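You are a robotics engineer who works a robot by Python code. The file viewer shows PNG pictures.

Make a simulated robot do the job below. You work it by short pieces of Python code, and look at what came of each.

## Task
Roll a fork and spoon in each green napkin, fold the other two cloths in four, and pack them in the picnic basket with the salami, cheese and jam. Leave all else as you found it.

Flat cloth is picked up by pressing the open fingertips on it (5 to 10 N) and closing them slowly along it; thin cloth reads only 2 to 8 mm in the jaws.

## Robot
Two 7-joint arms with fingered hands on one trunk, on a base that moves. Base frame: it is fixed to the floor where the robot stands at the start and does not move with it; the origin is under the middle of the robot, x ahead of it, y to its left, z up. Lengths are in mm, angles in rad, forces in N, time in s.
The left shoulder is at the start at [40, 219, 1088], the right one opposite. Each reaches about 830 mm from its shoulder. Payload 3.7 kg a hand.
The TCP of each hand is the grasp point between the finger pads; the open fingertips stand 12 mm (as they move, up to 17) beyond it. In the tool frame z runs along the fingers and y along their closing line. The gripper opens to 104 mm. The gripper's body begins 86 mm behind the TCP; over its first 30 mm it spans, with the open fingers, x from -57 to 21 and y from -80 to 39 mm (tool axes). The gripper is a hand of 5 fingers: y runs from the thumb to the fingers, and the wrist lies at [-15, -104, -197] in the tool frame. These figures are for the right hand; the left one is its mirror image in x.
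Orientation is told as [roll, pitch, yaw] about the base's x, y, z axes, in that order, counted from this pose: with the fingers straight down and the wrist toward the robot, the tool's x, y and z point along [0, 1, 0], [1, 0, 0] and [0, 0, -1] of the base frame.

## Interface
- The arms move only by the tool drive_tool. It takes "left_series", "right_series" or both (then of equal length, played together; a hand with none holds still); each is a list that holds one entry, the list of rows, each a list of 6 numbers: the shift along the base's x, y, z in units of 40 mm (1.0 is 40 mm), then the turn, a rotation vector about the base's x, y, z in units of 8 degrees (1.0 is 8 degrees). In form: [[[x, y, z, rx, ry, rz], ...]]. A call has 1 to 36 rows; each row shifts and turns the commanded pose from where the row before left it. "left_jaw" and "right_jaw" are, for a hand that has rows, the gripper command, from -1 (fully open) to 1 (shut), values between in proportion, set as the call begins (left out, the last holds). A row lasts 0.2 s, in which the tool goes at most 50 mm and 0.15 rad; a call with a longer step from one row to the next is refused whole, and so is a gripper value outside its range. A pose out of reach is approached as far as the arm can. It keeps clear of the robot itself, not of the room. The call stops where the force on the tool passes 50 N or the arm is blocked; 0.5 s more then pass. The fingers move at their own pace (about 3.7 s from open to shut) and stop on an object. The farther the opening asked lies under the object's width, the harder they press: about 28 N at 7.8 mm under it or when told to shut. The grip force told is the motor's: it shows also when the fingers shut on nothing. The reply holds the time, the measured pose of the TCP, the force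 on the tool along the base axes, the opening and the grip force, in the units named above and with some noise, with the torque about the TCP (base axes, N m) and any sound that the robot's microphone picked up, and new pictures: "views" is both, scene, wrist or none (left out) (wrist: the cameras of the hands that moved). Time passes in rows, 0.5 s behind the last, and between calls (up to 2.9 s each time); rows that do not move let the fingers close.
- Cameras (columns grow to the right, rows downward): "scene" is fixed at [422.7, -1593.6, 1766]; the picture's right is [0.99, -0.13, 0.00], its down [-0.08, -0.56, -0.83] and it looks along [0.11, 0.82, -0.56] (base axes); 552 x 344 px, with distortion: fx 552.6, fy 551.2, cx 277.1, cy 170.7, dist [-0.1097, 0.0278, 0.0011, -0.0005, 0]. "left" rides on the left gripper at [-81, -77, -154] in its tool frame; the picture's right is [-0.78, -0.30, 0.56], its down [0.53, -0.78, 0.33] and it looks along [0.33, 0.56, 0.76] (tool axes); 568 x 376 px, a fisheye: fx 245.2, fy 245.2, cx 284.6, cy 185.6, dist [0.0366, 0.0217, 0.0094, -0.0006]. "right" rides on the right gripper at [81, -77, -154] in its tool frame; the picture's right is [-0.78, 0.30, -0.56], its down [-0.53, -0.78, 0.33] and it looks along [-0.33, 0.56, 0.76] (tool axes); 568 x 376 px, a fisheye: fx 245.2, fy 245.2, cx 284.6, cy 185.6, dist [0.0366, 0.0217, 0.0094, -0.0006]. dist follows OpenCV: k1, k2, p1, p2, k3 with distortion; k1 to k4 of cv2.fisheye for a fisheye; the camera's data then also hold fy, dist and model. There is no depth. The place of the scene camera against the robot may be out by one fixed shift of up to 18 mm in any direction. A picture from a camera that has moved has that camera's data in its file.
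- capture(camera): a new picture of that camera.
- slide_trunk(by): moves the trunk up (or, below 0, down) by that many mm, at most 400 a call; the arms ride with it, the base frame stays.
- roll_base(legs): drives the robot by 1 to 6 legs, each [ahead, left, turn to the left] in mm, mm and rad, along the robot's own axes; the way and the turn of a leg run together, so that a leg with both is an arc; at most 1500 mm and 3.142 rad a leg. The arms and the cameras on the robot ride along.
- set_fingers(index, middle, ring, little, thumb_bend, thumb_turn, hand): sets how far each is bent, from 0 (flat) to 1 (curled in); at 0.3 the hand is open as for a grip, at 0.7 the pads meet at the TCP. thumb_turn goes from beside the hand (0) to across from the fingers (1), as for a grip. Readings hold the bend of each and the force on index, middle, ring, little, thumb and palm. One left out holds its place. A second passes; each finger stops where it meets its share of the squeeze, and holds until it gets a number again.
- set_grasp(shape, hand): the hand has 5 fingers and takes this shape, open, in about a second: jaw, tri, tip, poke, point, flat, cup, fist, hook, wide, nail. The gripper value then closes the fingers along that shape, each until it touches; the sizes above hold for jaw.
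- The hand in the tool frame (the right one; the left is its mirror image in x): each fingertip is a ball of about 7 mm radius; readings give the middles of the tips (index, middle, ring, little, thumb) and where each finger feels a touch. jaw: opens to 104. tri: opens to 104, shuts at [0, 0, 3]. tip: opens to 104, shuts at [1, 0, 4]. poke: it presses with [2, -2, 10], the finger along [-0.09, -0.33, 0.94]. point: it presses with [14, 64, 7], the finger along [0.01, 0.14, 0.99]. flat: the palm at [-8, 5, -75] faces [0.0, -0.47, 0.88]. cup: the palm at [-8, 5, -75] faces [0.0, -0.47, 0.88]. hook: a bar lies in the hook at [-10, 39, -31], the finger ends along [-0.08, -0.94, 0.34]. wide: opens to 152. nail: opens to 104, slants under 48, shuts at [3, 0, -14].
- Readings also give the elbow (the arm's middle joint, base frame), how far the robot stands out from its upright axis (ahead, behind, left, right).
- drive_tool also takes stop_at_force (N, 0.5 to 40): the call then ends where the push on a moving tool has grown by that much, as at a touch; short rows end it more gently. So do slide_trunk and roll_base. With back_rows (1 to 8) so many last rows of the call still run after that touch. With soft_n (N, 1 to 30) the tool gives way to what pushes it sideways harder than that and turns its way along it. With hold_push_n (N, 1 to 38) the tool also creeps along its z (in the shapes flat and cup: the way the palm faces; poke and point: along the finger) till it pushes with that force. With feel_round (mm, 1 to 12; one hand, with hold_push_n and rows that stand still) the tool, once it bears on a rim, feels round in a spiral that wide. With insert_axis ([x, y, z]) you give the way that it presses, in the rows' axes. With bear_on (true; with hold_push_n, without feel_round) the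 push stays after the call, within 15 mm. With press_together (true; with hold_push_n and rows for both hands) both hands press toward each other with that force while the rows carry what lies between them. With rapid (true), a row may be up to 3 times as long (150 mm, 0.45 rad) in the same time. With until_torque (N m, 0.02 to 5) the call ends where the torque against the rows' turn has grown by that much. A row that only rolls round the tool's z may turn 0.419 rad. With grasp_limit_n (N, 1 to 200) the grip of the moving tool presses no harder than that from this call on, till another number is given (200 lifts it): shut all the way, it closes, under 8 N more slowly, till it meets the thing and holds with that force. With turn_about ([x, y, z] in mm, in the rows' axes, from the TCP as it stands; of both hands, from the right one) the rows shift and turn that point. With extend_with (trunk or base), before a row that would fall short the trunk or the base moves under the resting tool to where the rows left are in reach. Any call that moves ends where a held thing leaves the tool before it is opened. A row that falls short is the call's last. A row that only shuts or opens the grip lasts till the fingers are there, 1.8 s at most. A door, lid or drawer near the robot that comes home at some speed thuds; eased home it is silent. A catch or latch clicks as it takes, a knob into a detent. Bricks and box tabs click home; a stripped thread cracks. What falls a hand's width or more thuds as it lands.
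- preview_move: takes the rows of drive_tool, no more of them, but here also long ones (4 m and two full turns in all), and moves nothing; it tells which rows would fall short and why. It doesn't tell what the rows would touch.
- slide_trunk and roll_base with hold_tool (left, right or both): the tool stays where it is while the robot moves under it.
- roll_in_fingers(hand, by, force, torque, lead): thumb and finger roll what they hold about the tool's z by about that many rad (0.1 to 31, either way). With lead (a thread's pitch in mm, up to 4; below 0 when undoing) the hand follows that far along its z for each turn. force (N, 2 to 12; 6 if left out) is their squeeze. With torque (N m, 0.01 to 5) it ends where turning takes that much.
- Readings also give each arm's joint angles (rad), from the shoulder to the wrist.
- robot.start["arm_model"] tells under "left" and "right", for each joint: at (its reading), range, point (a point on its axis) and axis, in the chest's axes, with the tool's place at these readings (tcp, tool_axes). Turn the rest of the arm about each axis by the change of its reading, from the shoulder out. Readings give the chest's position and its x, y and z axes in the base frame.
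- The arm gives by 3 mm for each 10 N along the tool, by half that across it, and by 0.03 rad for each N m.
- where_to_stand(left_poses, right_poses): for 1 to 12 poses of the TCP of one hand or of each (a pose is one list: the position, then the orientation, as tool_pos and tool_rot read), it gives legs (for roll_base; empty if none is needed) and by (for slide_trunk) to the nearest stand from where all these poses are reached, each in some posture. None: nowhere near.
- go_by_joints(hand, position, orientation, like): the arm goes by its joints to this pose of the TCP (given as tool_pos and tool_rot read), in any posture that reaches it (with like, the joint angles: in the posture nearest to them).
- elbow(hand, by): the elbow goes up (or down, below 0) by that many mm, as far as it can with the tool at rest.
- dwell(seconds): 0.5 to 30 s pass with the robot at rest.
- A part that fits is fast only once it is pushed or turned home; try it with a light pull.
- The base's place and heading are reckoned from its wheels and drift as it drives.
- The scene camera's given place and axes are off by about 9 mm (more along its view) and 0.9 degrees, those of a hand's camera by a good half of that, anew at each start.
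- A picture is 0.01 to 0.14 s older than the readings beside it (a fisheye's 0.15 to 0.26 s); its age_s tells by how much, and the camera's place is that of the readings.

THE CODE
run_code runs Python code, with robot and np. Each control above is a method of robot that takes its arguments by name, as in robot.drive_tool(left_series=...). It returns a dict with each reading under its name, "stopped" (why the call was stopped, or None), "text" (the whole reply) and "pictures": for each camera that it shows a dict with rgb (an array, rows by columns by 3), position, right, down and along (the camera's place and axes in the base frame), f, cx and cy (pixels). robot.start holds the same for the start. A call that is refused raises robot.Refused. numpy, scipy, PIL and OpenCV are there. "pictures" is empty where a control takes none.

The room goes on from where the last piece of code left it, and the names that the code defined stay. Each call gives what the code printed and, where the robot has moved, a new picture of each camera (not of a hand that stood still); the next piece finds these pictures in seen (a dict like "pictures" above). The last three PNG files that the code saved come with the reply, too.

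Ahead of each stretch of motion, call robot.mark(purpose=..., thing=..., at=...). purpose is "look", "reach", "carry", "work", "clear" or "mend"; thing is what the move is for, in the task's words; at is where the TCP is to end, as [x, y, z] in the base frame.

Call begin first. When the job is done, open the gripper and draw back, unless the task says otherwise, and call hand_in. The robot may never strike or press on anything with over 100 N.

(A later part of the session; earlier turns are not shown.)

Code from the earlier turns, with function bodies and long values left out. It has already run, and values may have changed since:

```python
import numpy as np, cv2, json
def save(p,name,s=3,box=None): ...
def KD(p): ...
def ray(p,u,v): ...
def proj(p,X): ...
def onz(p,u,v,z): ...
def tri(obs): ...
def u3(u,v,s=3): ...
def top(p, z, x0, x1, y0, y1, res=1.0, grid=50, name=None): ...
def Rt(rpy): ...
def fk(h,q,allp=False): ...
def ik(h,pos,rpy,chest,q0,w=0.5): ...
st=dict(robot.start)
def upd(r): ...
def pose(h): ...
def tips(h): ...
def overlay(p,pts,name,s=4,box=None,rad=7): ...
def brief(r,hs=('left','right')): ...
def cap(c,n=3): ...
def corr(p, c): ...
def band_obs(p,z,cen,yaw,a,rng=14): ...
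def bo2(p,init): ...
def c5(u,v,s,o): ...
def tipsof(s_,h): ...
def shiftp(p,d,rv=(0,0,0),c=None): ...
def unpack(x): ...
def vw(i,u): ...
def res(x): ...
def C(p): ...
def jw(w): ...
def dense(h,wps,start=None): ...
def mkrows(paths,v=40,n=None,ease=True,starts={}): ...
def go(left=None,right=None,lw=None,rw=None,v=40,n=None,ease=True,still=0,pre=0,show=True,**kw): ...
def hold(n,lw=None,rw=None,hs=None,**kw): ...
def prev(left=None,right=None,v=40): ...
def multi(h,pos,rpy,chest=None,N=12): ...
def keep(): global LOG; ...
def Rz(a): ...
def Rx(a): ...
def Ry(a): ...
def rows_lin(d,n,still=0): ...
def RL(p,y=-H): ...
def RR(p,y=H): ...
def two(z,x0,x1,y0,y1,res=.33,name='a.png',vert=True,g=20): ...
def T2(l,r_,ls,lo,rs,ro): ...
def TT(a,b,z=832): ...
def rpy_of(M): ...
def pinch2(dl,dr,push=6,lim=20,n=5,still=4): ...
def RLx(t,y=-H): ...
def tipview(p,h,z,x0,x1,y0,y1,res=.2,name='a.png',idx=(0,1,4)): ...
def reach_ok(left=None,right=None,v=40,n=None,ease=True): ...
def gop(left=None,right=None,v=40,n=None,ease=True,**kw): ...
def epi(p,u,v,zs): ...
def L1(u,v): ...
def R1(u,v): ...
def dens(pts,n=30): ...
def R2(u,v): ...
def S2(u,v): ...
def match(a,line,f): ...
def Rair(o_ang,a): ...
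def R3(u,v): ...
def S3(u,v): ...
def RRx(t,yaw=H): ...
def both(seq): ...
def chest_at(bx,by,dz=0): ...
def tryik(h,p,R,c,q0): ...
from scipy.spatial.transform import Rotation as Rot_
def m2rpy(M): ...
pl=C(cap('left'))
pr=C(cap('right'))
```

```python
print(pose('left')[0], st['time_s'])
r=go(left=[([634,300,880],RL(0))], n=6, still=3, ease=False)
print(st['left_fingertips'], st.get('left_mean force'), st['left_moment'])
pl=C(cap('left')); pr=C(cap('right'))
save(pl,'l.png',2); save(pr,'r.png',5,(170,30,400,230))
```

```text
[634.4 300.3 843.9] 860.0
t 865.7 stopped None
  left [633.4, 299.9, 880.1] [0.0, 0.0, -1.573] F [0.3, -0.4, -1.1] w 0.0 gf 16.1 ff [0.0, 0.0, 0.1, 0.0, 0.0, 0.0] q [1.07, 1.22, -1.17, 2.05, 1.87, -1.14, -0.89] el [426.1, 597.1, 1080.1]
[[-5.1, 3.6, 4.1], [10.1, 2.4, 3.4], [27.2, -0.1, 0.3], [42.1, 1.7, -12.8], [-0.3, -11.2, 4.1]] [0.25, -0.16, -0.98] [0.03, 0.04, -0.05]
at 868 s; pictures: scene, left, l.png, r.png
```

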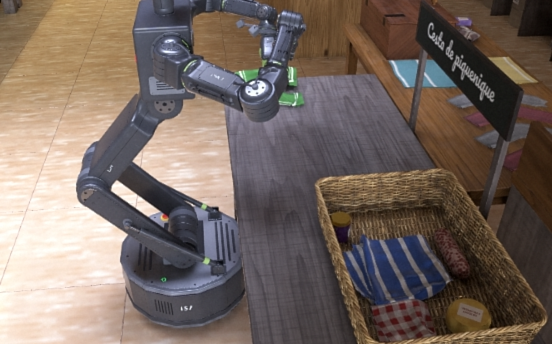

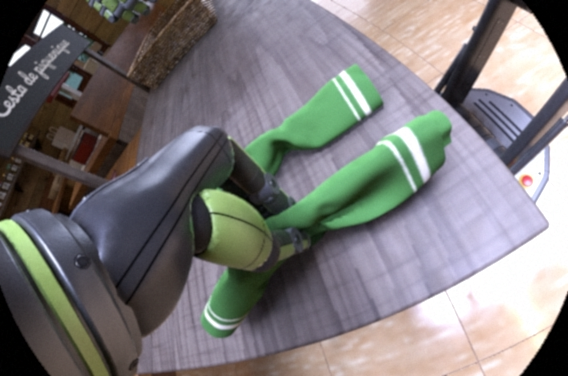

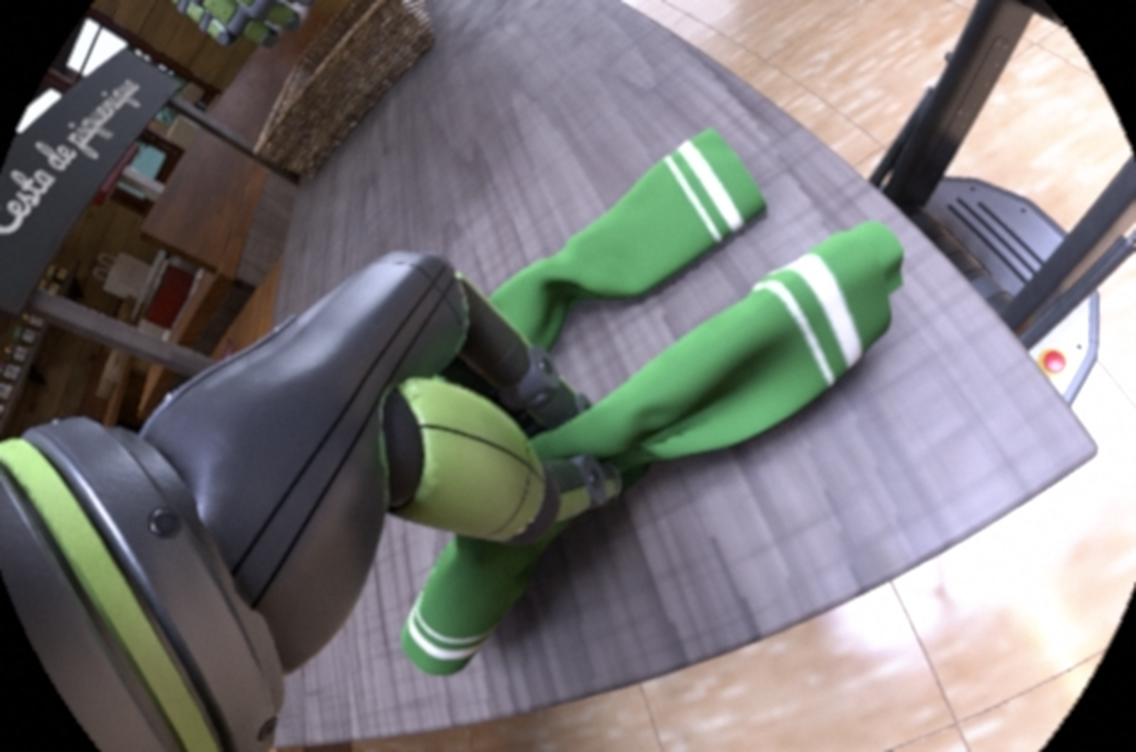

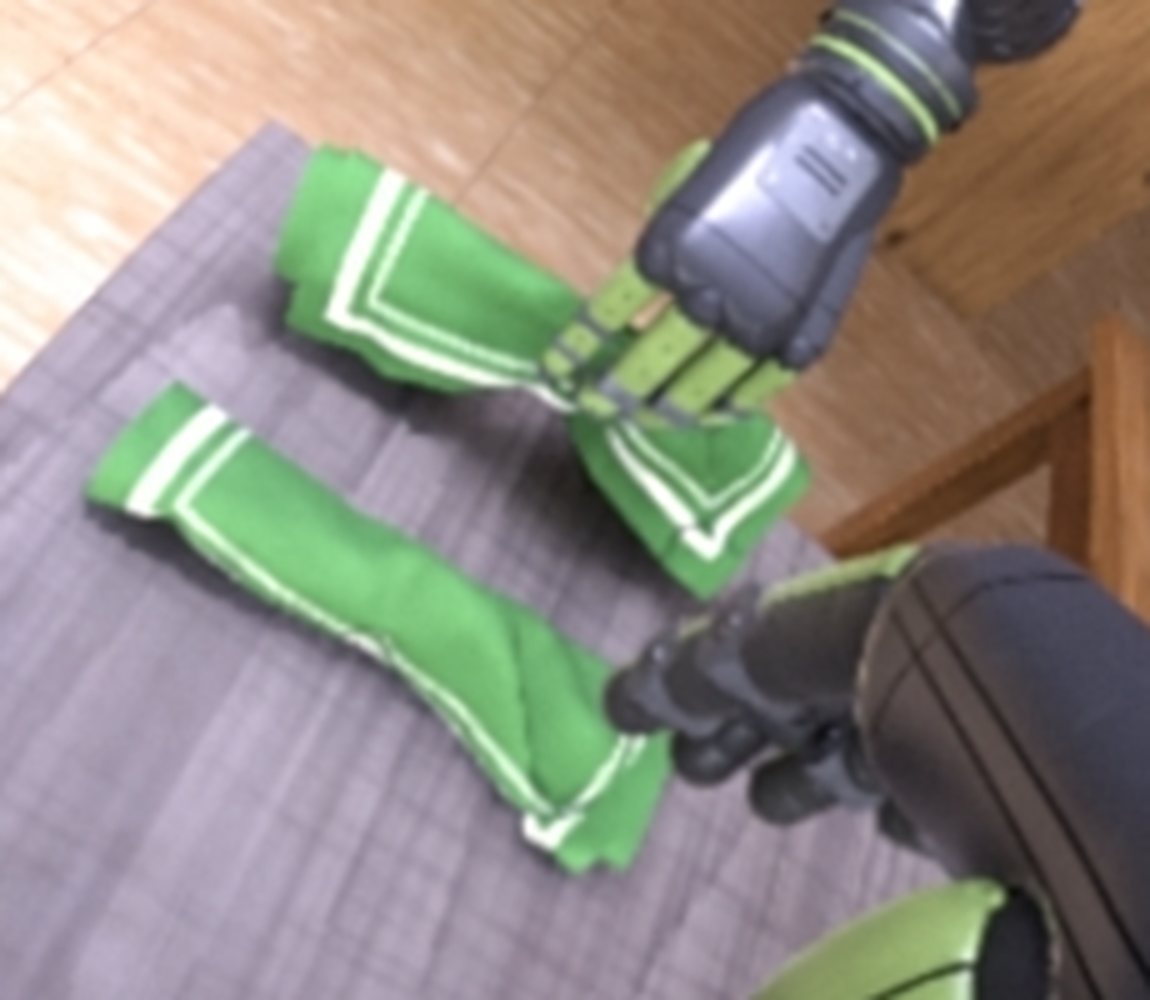

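```python
robot.mark(purpose='reach', thing='rolled green napkin (near one)', at=[636,183,834.5])
L=[([635,305,935],RL(0)),([638,315,990],RL(0)),([640,320,1025],RL(0)),([640,320,1030],RL(0))]
Rr=[([639,70,1000],RR(0)),([637,160,930],RR(0)),([636,183,868],RR(0)),([636,183,846],RR(0))]
r=gop(left=L,right=Rr,rw=74,n=14)
pl=C(cap('left')); pr=C(cap('right'))
save(pl,'l.png',2); save(pr,'r.png',2)
```

```text
t 871.8 stopped None
  left [639.7, 320.1, 1030.5] [0.007, 0.0, -1.566] F [0.4, 0.1, -0.6] w 0.0 gf 15.8 ff [0.1, 0.1, 0.0, 0.1, 0.1, 0.0] q [1.36, 1.2, -0.99, 1.98, 2.1, -1.48, -0.74] el [441.0, 595.9, 1118.9]
  right [635.6, 182.6, 846.2] [-0.004, -0.002, 1.571] F [-0.5, 0.5, 0.1] w 72.2 gf 0.1 ff [0.1, 0.0, 0.0, 0.0, 0.0, 0.0] q [1.21, 0.32, -1.46, 1.83, 1.3, -1.01, -0.11] el [603.0, -213.1, 1027.2]
at 874 s; pictures: scene, right, left, l.png, r.png
```

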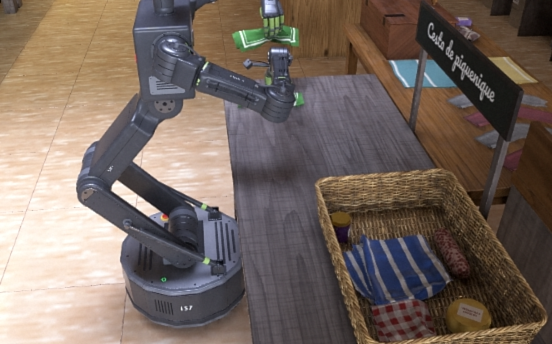

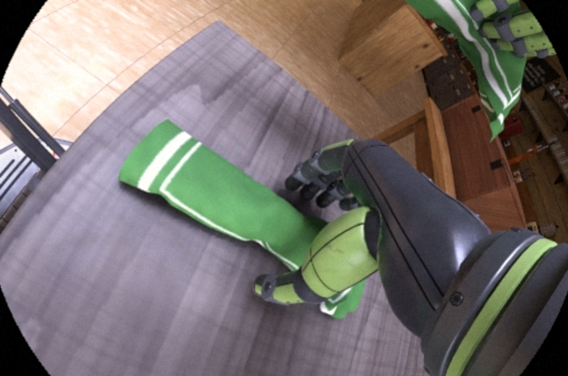

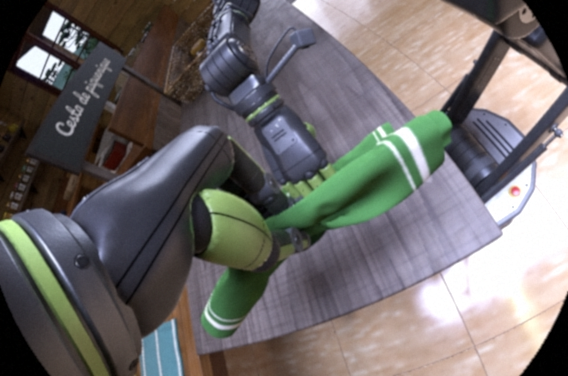

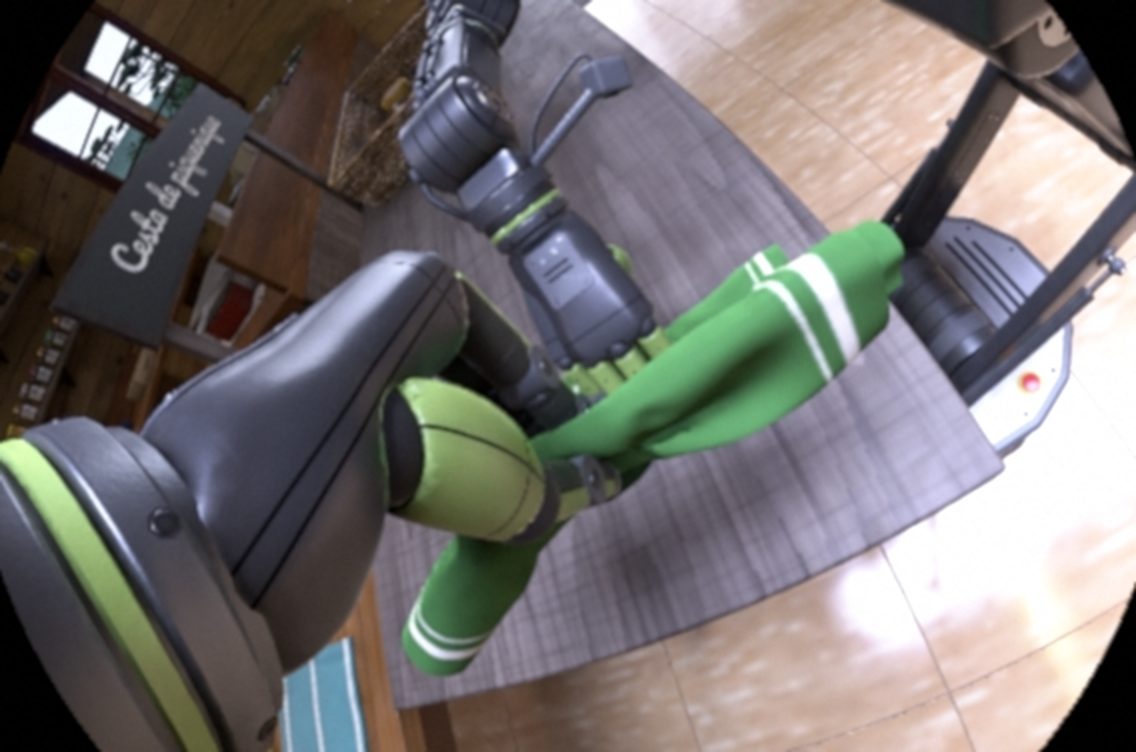

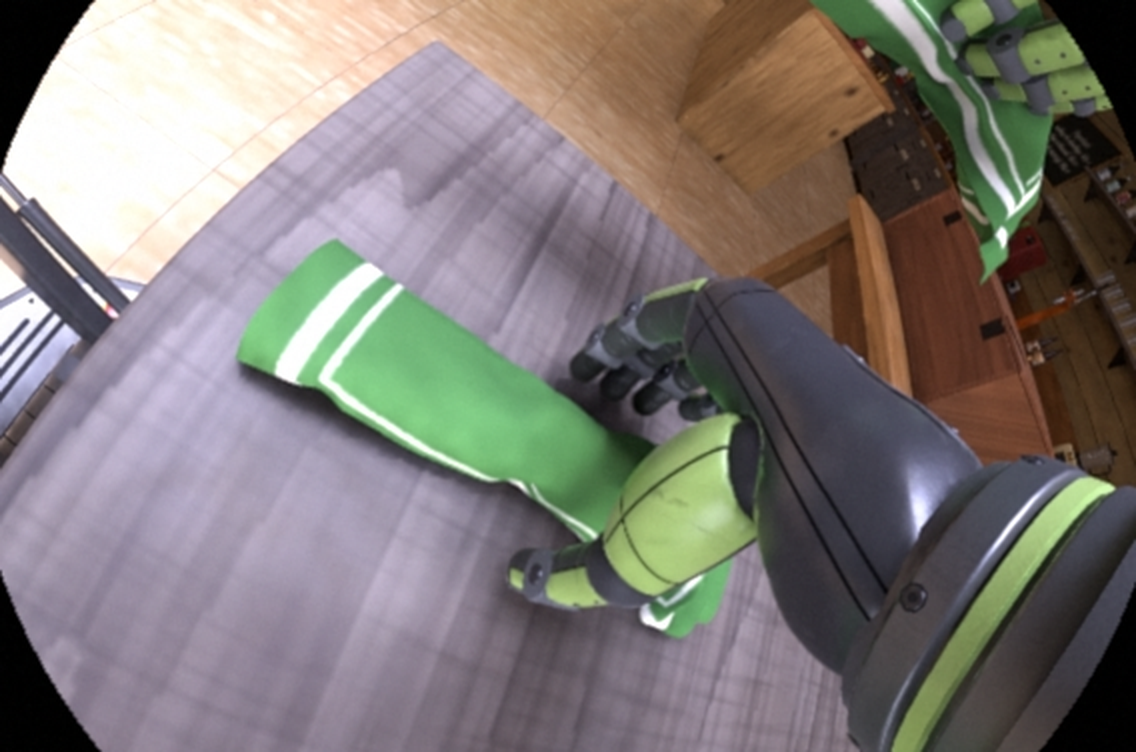

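```python
r=go(right=[([636,182,834.2],RR(0))], n=3, stop_at_force=3.5)
r=hold(9,rw=0,hs=['right'],grasp_limit_n=12)
print(st['right_fingertips'], st.get('right_touch'), st.get('right_mean force'))
pr=C(cap('right')); save(pr,'r.png',2)
```

```text
t 875.7 stopped None
  right [636.4, 182.1, 834.3] [0.005, -0.002, 1.573] F [-0.6, 0.6, 0.2] w 72.2 gf 0.1 ff [0.0, 0.1, 0.1, 0.0, 0.0, 0.0] q [1.2, 0.32, -1.48, 1.81, 1.3, -0.98, -0.12] el [602.0, -213.9, 1025.2]
t 880.5 stopped None
  right [636.6, 181.8, 834.4] [0.005, -0.002, 1.573] F [-0.5, 0.5, -0.2] w 0.0 gf 12.1 ff [0.2, 0.0, 0.0, 0.1, 0.0, 0.1] q [1.2, 0.32, -1.48, 1.81, 1.3, -0.98, -0.13] el [602.0, -213.9, 1025.2]
[[4.4, 4.3, 3.7], [-11.0, 1.3, 3.1], [-27.6, 1.0, 1.7], [-42.5, 2.8, -11.8], [1.5, -11.6, 3.6]] [[5.0, 44.4, 3.6], [-10.5, 43.0, 3.9], [-24.7, 38.3, -0.1], None, [-0.1, -46.4, -9.7]] [-0.48, 0.48, -0.1]
at 881 s; pictures: scene, right, r.png
```

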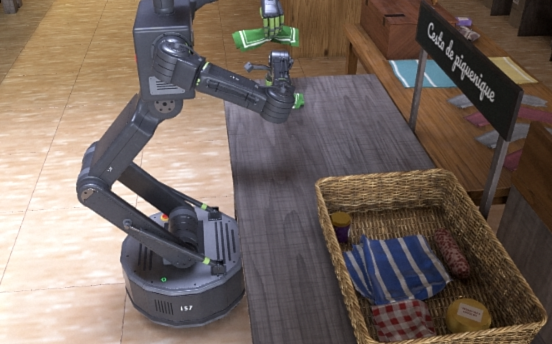

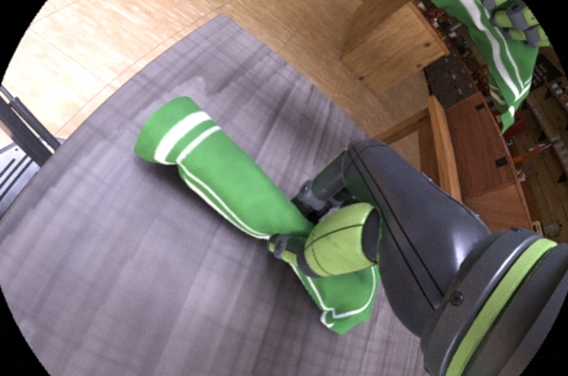

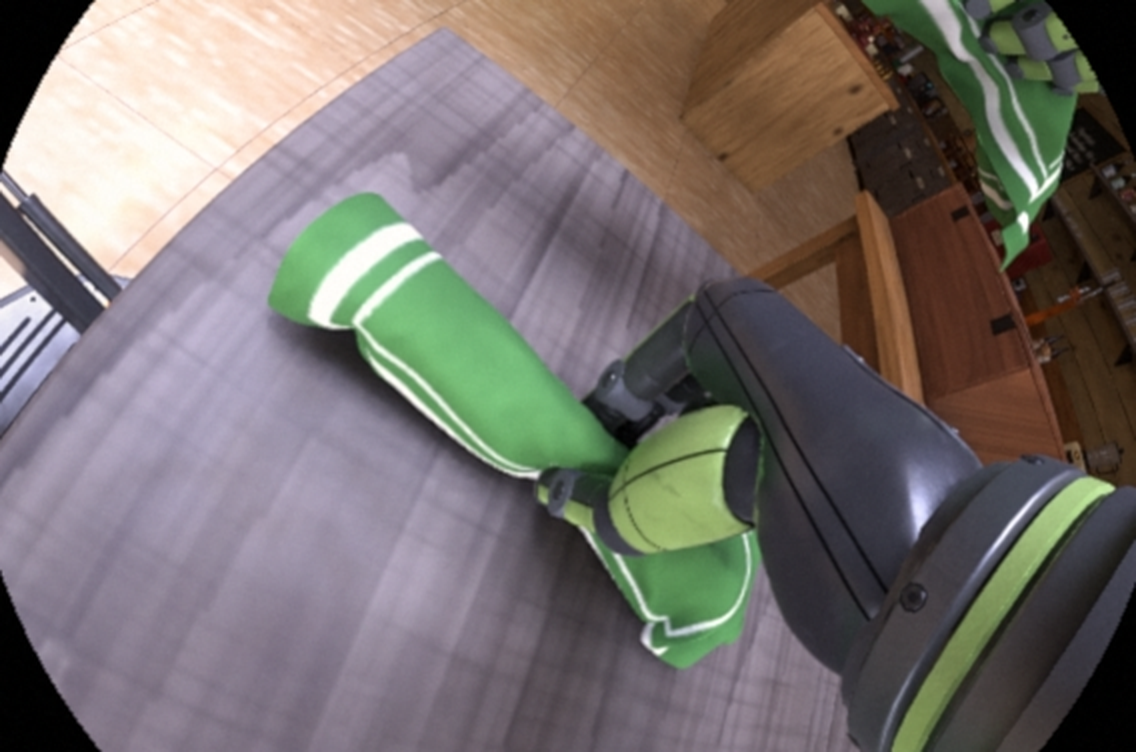

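```python
robot.mark(purpose='carry', thing='both rolled green napkins', at=[880,-525,851])
r=go(right=[([636.5,182,884],RR(0))], n=7, still=3, ease=False, rw=0, grasp_limit_n=16)
print(st['right_fingertips'], st.get('right_mean force'), st['right_moment'])
pl=C(cap('left')); pr=C(cap('right'))
save(pl,'l.png',2); save(pr,'r.png',2)
```

```text
t 882.6 stopped None
  right [636.8, 182.0, 883.7] [-0.002, 0.002, 1.573] F [-0.2, 0.2, -1.1] w 0.0 gf 15.6 ff [0.0, 0.1, 0.0, 0.1, 0.0, 0.1] q [1.28, 0.32, -1.42, 1.86, 1.37, -1.05, -0.08] el [609.9, -213.1, 1049.9]
[[6.4, 2.7, 3.9], [-12.5, 3.2, 5.0], [-28.2, -1.0, 1.3], [-42.5, 2.8, -11.8], [-1.8, -8.4, 3.5]] [-0.29, 0.28, -1.03] [-0.01, -0.02, -0.01]
at 883 s; pictures: scene, right, l.png, r.png
```

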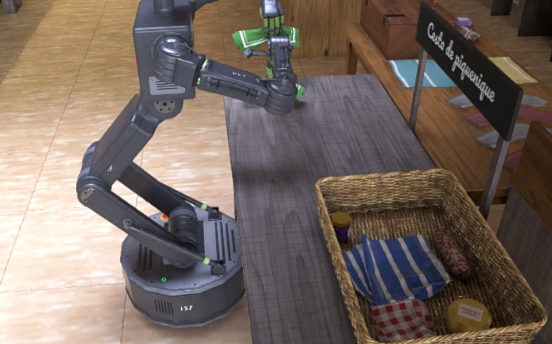

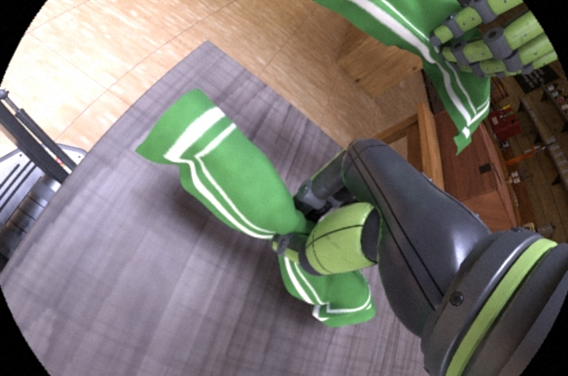

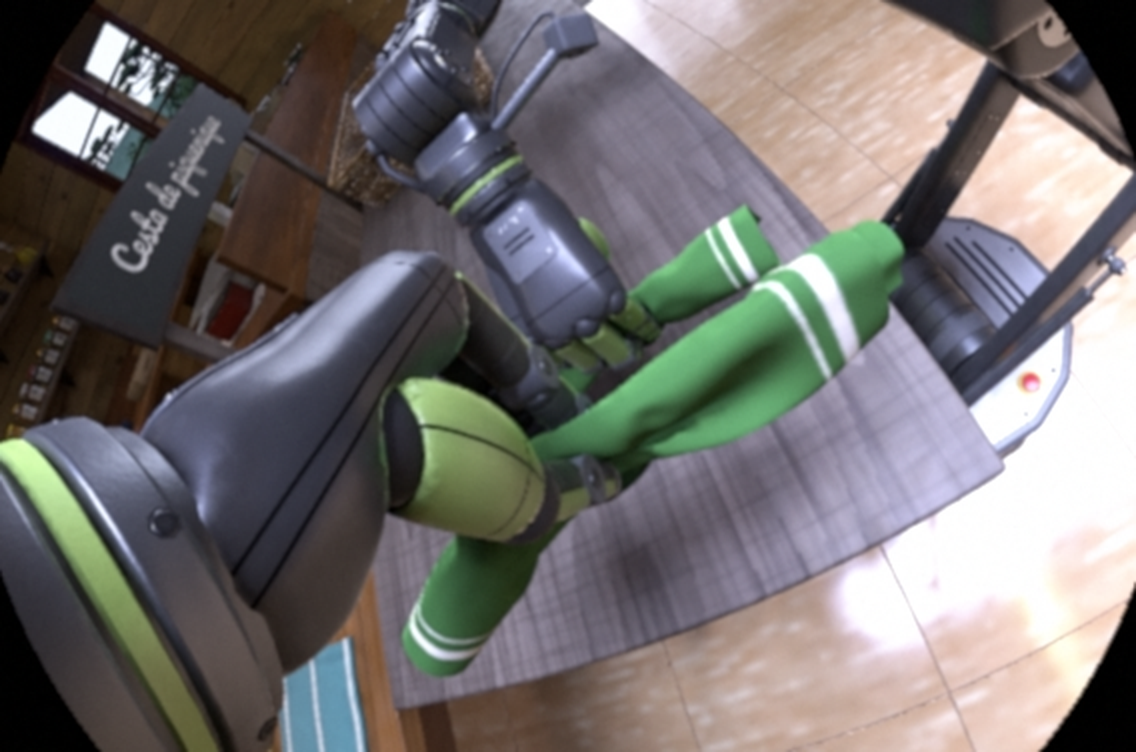

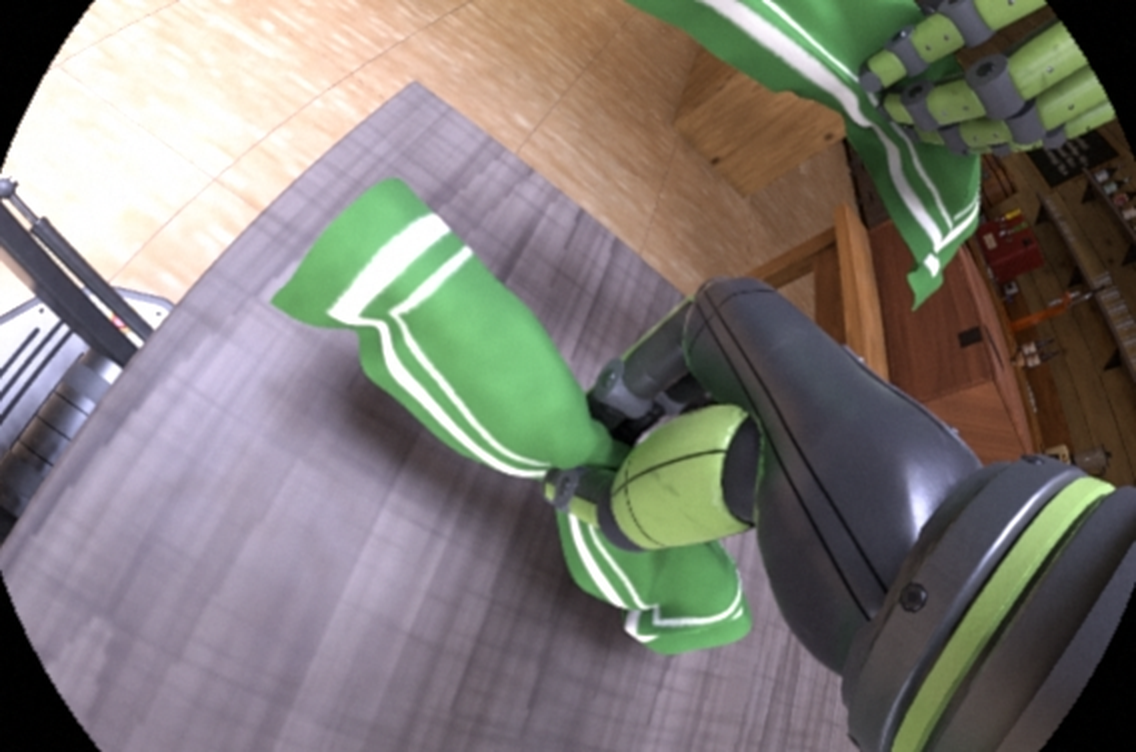

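```python
pl=C(cap('left',3)); ps=C(cap('scene',6))
save(pl,'l.png',10,(295,90,410,190)); save(ps,'s.png',10,(220,10,330,120))
# near end of roll A, top, from both hand cameras
print(onz(pr,395/2,180/2,900), onz(pr,745/2,625/2,870), onz(pr,745/2,625/2,850))
```

```text
[526.408 228.908 900.   ] [776.665 154.721 870.   ] [803.412 160.627 850.   ]
at 883 s; pictures: l.png, s.png
```

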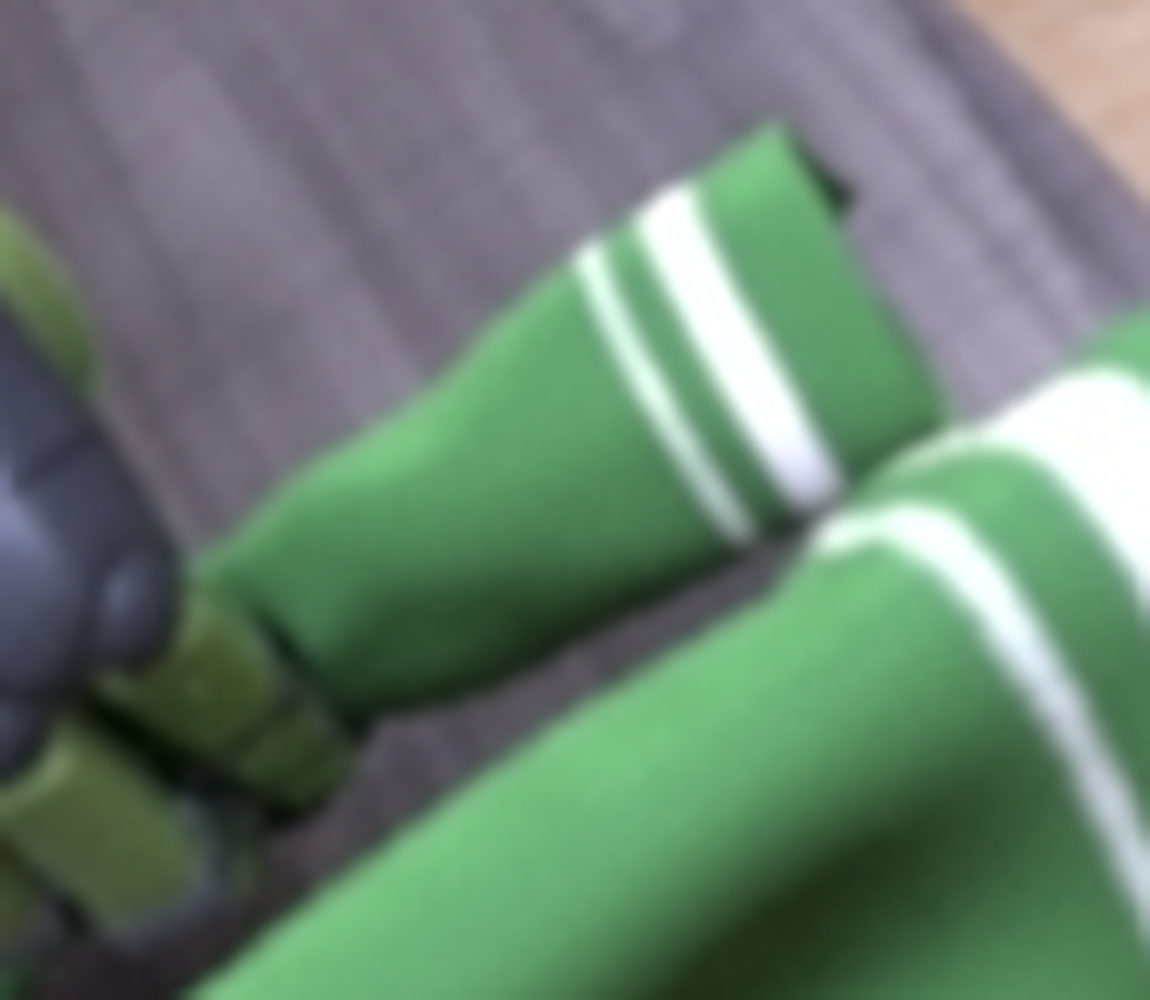

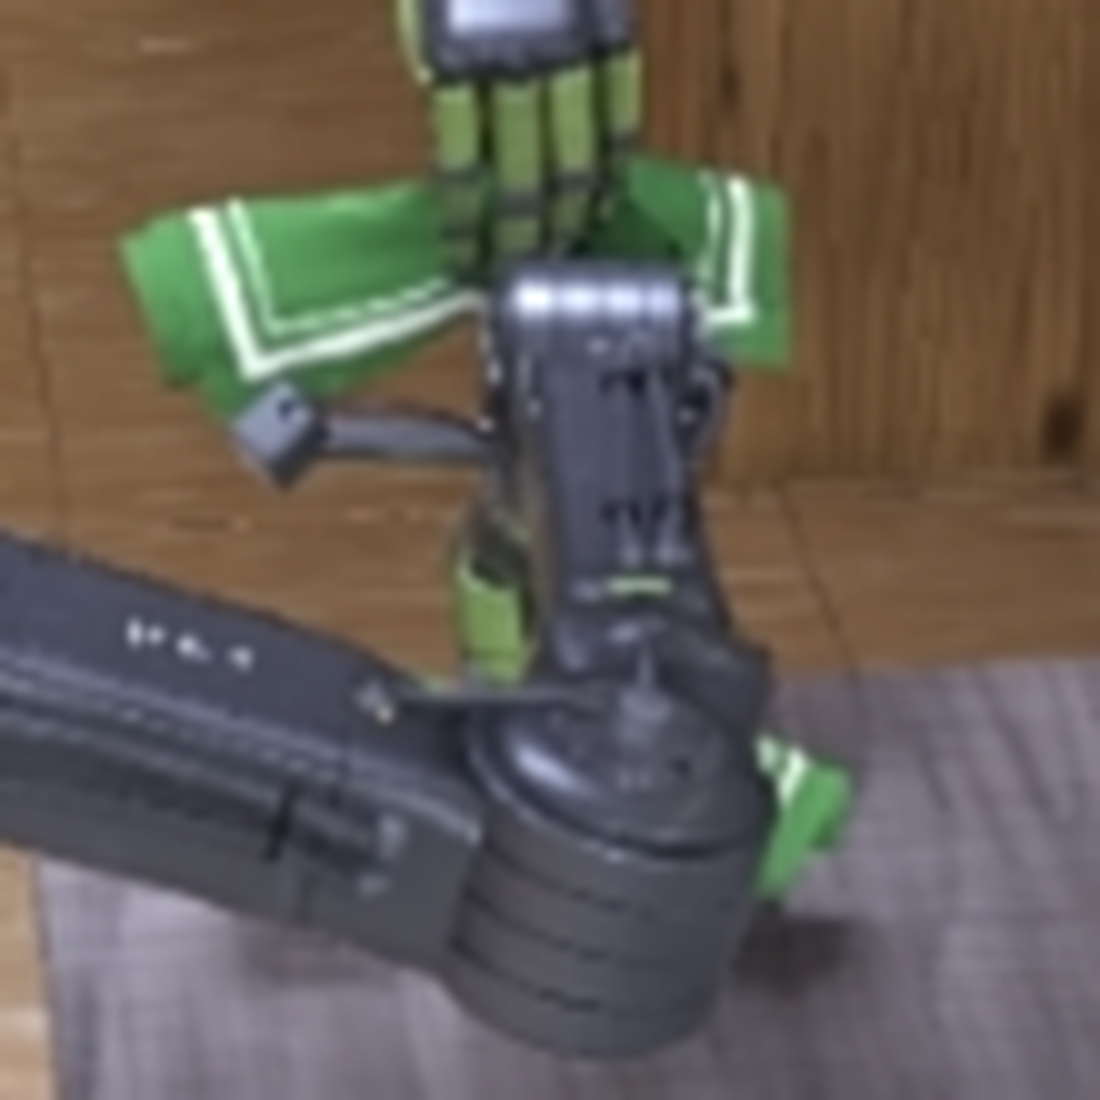

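```python
r=gop(right=[([640,150,940],RR(0)),([650,40,1010],RR(0)),([660,-75,1030],RR(0))], v=30)
r=robot.roll_base(legs=[[23,-680,-0.005]]); upd(r); brief(r)
print(st['robot x, y, heading'], st['chest position'])
pl=C(cap('left')); pr=C(cap('right')); ps=C(cap('scene',6))
save(pl,'l.png',2); save(pr,'r.png',2); save(ps,'s.png',3,(220,40,552,344))
```

```text
t 885.7 stopped None
  right [659.7, -75.1, 1030.2] [0.003, 0.003, 1.567] F [-0.3, 0.6, -1.1] w 0.0 gf 16.1 ff [0.0, 0.0, 0.0, 0.1, 0.0, 0.0] q [1.42, 1.0, -1.05, 1.96, 2.0, -1.42, -0.56] el [501.9, -389.1, 1115.9]
t 903.2 stopped None
  left [664.9, -347.8, 1030.6] [0.007, 0.002, -1.573] F [0.4, -0.1, -0.8] w 0.0 gf 16.1 ff [0.0, 0.0, 0.0, 0.0, 0.0, 0.0] q [1.36, 1.2, -0.99, 1.97, 2.1, -1.48, -0.74] el [468.1, -68.9, 1119.1]
  right [681.8, -741.5, 1030.0] [0.003, 0.004, 1.56] F [-0.3, 0.3, -0.8] w 0.0 gf 16.1 ff [0.0, 0.1, 0.0, 0.0, 0.0, 0.0] q [1.42, 1.0, -1.05, 1.96, 2.0, -1.42, -0.56] el [522.1, -1054.0, 1116.1]
[302.6, -577.0, -0.003] [299.0, -577.7, 1134.1]
at 903 s; pictures: scene, right, left, l.png, r.png, s.png
```

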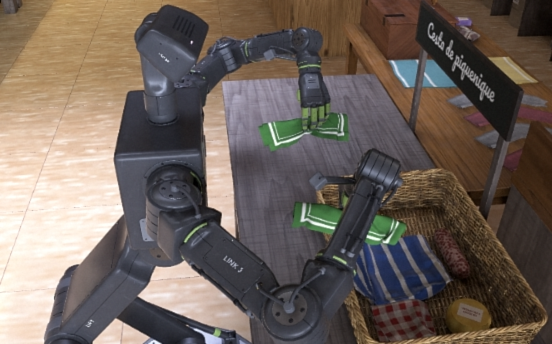

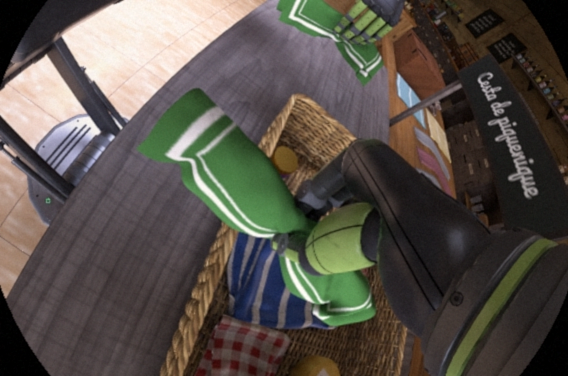

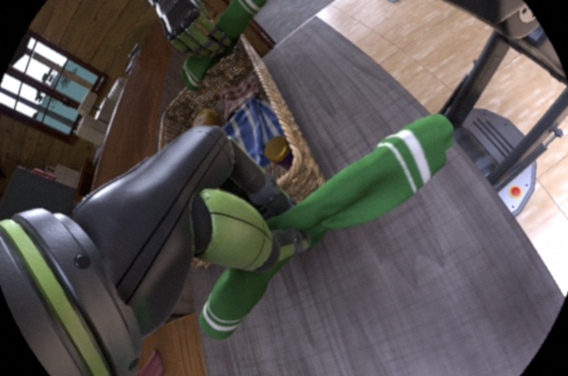

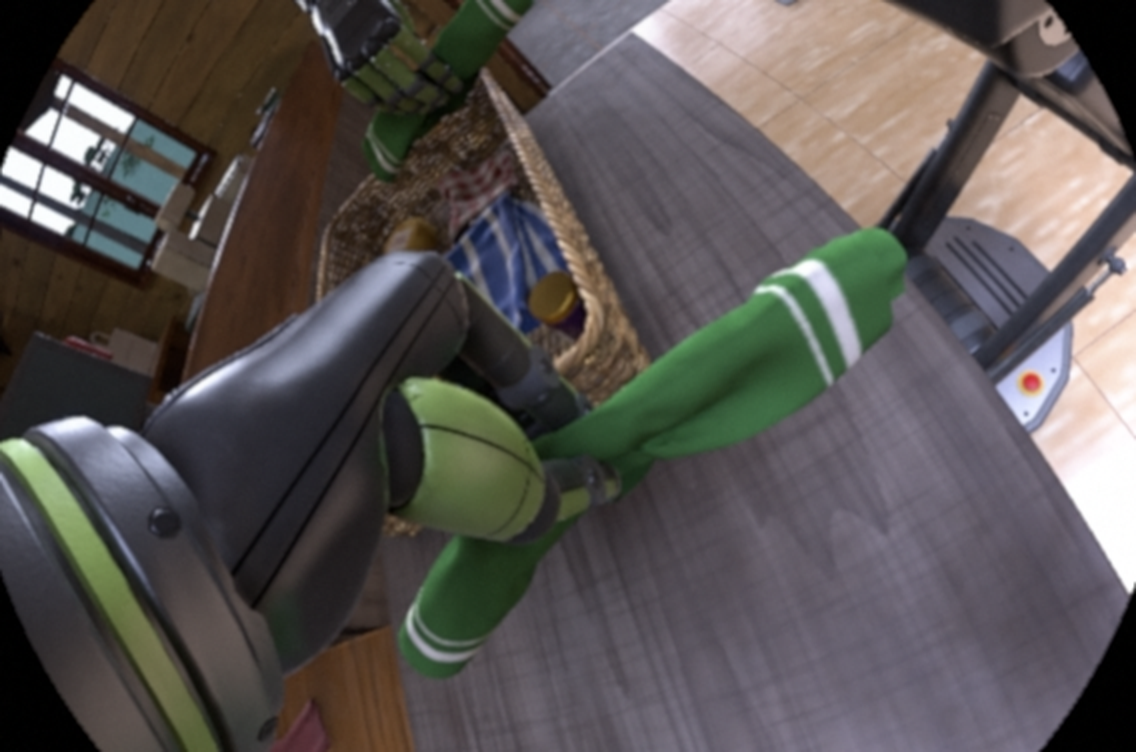

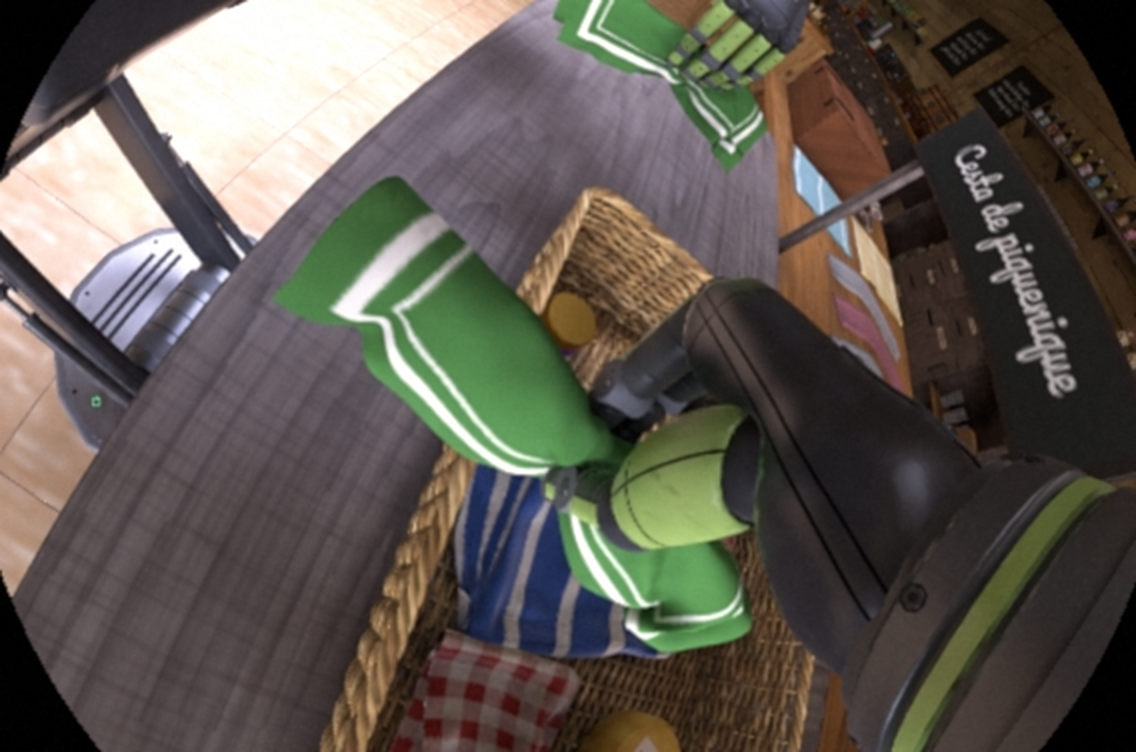

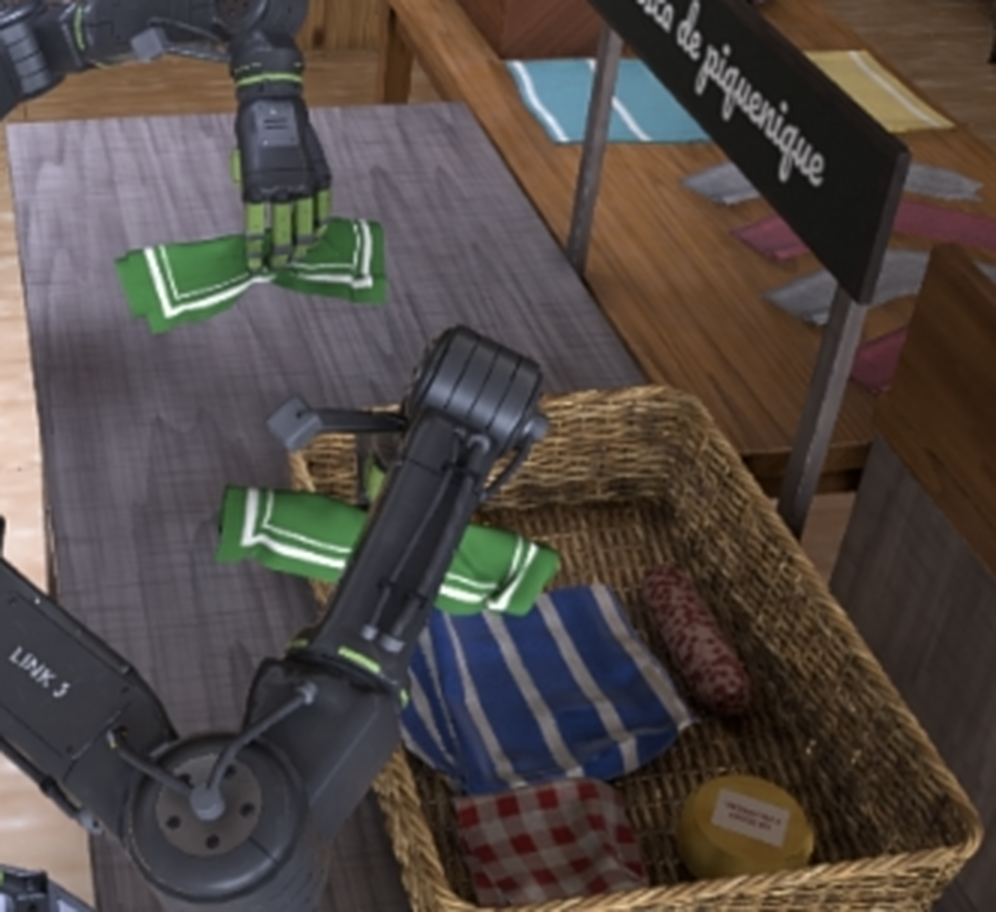

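```python
def S(u,v): return (ps,220+u/3,40+v/3)
print('jam', tri([(pl,553/2,297/2),(pr,570/2,319/2)]), onz(pr,570/2,319/2,889), onz(pl,553/2,297/2,889))
print('rim corner R', onz(pr,592/2,196/2,938))
print('B near top', tri([(pl,888/2,235/2),S(118,260)]))
print('B far top', tri([(pl,415/2,665/2),S(381,222)]), tri([(pr,765/2,122/2),S(381,222)]))
print('B far tail', tri([(pr,728/2,170/2),S(386,301)]))
print('B near stripe corner', tri([(pr,580/2,33/2),S(168,314)]), 'far stripe corner', tri([(pr,732/2,150/2),S(369,285)]))
print('A near top', tri([(pr,400/2,178/2),S(225,487)]))
print('A near tail', tri([(pr,277/2,297/2),S(219,561)]))
print('A far top', tri([(pr,750/2,628/2),S(558,555)]), tri([(pl,385/2,180/2),S(558,570)]), tri([(pl,385/2,180/2),(pr,750/2,628/2)]))
print('A far tail', tri([(pr,660/2,652/2),S(520,614)]))
```

```text
jam (array([ 717.4, -560.9,  886.5]), [0.7, 0.7]) [ 717.195 -562.832  889.   ] [ 715.594 -558.14   889.   ]
rim corner R [ 674.897 -479.459  938.   ]
B near top (array([ 542.4, -350.8, 1033.4]), [2.4, 2.4])
B far top (array([ 792.7, -296.6, 1021.3]), [2.5, 2.5]) (array([ 782.6, -314. , 1036. ]), [6.2, 6.2])
B far tail (array([ 775.8, -377.5,  992.2]), [5.9, 5.9])
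B near stripe corner (array([ 581.4, -412.3, 1013.4]), [1.2, 1.2]) far stripe corner (array([ 756.9, -388.3, 1015.5]), [4.6, 4.6])
A near top (array([ 578.1, -706.4, 1059.5]), [3.9, 3.9])
A near tail (array([ 566.6, -749. , 1028.4]), [3.9, 3.9])
A far top (array([ 802.5, -775.7, 1030.1]), [2.8, 2.8]) (array([ 809.1, -757.8,  993.3]), [4.4, 4.4]) (array([ 819.5, -768.6, 1000.3]), [16.4, 16.4])
A far tail (array([ 774.9, -795.8,  998.6]), [4.6, 4.6])
at 903 s; pictures: none, as the robot has not moved
```

```python
top(pl,1035,500,830,-450,-250,res=0.5,grid=20,name='a.png')
top(pr,1035,520,850,-840,-640,res=0.5,grid=20,name='b.png')
```

```text
at 903 s; pictures: a.png, b.png
```

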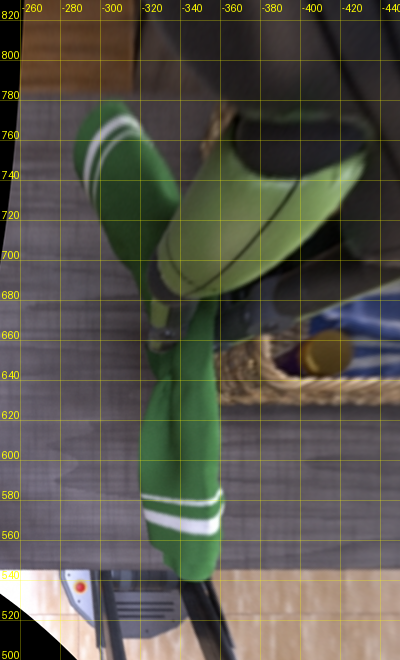

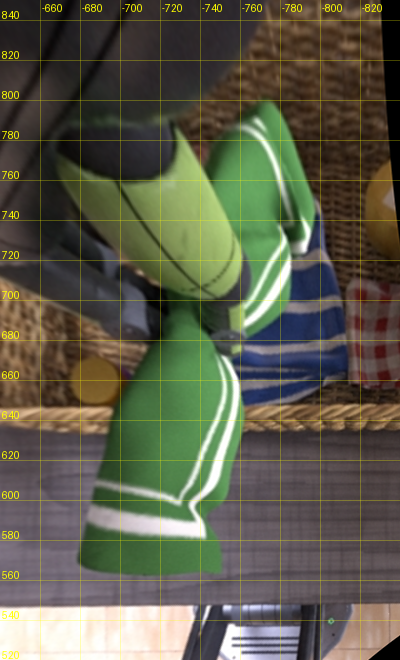

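```python
def Rx_(t): return Rot_.from_rotvec([t,0,0]).as_matrix()
def Rz_(t): return Rot_.from_rotvec([0,0,t]).as_matrix()
def OL(t,y=-0.15): return Rx_(t)@Rz_(y)@RL(0)
def OR(t,y=0.26): return Rx_(t)@Rz_(y)@RR(0)
robot.mark(purpose='carry', thing='rolled green napkin (left hand)', at=[883,-563,852])
L=[([790,-440,1030],OL(0.05,-0.08)),([872,-508,1005],OL(0.15)),([883,-518,950],OL(0.22)),([883,-518,895],OL(0.25))]
print(reach_ok(L+[([883,-563,852],OL(0.3))],None,30))
c=np.array(st['chest position'])
print(tryik('right',[880,-520,851],m2rpy(OR(0.3)),c,st['right_joint angles']))
print(tryik('right',[880,-500,1000],m2rpy(OR(0.2)),c,st['right_joint angles']))
print(tryik('right',[880,-500,890],m2rpy(OR(0.3)),c,st['right_joint angles']))
```

```text
True
[array([ 1.3 , -0.1 , -1.09,  0.25,  1.97, -1.38, -1.7 ]), 0.05, array([ 642.34, -746.84, 1061.32])]
[array([ 1.56, -0.12, -1.12,  0.36,  1.95, -1.5 , -1.38]), 0.03, array([ 650.12, -741.23, 1140.5 ])]
[array([ 1.35, -0.1 , -1.09,  0.34,  1.97, -1.38, -1.59]), 0.03, array([ 645.47, -747.89, 1074.92])]
at 903 s; pictures: scene
```

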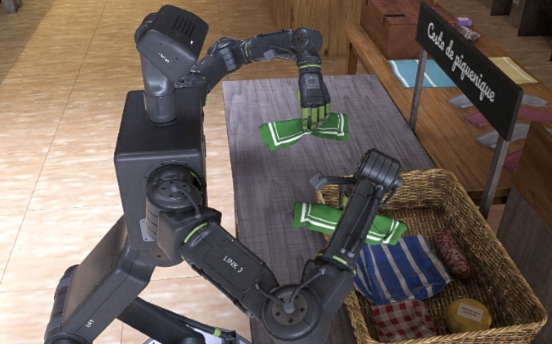

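```python
for p,t in (([876,-566,851],0.3),([876,-525,890],0.25),([876,-530,990],0.2)):
    print(tryik('right',p,m2rpy(OR(t)),c,st['right_joint angles']), tryik('right',p,m2rpy(OR(t,0.2)),c,st['right_joint angles']))
for p,t in (([883,-525,851],0.35),([883,-497,890],0.35)):
    print(tryik('left',p,m2rpy(OL(t)),c,st['left_joint angles']))
Rr=[([790,-640,1030],OR(0.08,0.12)),([868,-545,1000],OR(0.2,0.22)),([876,-526,945],OR(0.27,0.22)),([876,-524,897],OR(0.3,0.22))]
print(reach_ok(None,Rr+[([876,-566,852],OR(0.3,0.22))],30))
```

```text
[array([ 1.24,  0.1 , -1.1 ,  0.54,  1.97, -1.38, -1.61]), 0.01, array([ 640.44, -809.28, 1041.1 ])] [array([ 1.22,  0.14, -1.1 ,  0.63,  1.97, -1.32, -1.52]), 0.01, array([ 637.66, -821.81, 1034.99])]
[array([ 1.33,  0.01, -1.13,  0.53,  1.94, -1.37, -1.49]), 0.01, array([ 647.18, -781.99, 1066.73])] [array([ 1.31,  0.05, -1.13,  0.62,  1.93, -1.32, -1.4 ]), 0.01, array([ 646.08, -795.24, 1060.57])]
[array([ 1.5 ,  0.03, -1.12,  0.58,  1.95, -1.48, -1.31]), 0.01, array([ 654.46, -787.21, 1120.54])] [array([ 1.48,  0.07, -1.13,  0.67,  1.94, -1.43, -1.22]), 0.01, array([ 654.28, -799.43, 1115.45])]
[array([ 1.42,  0.03, -1.43,  0.57,  1.67, -1.45, -1.2 ]), 0.01, array([ 651.59, -366.37, 1089.88])]
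[array([ 1.47,  0.13, -1.4 ,  0.69,  1.69, -1.52, -1.16]), 0.01, array([ 652.83, -334.65, 1106.99])]
True
at 903 s; pictures: scene
```

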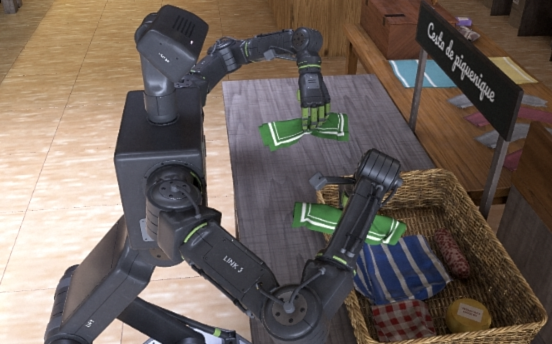

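```python
robot.mark(purpose='carry', thing='rolled green napkin (right hand)', at=[876,-566,852])
r=gop(right=Rr, v=26)
pl=C(cap('left')); pr=C(cap('right')); ps=C(cap('scene',6))
save(pl,'l.png',2); save(pr,'r.png',2); save(ps,'s.png',5,(300,120,530,320))
```

```text
t 907.8 stopped None
  right [875.9, -523.5, 897.3] [-0.066, -0.288, 1.798] F [0.0, 0.1, -1.1] w 0.0 gf 16.2 ff [0.0, 0.0, 0.0, 0.0, 0.0, 0.1] q [1.28, 0.06, -1.05, 0.65, 1.9, -1.34, -1.41] el [644.0, -800.0, 1055.0]
at 908 s; pictures: scene, right, l.png, r.png, s.png
```

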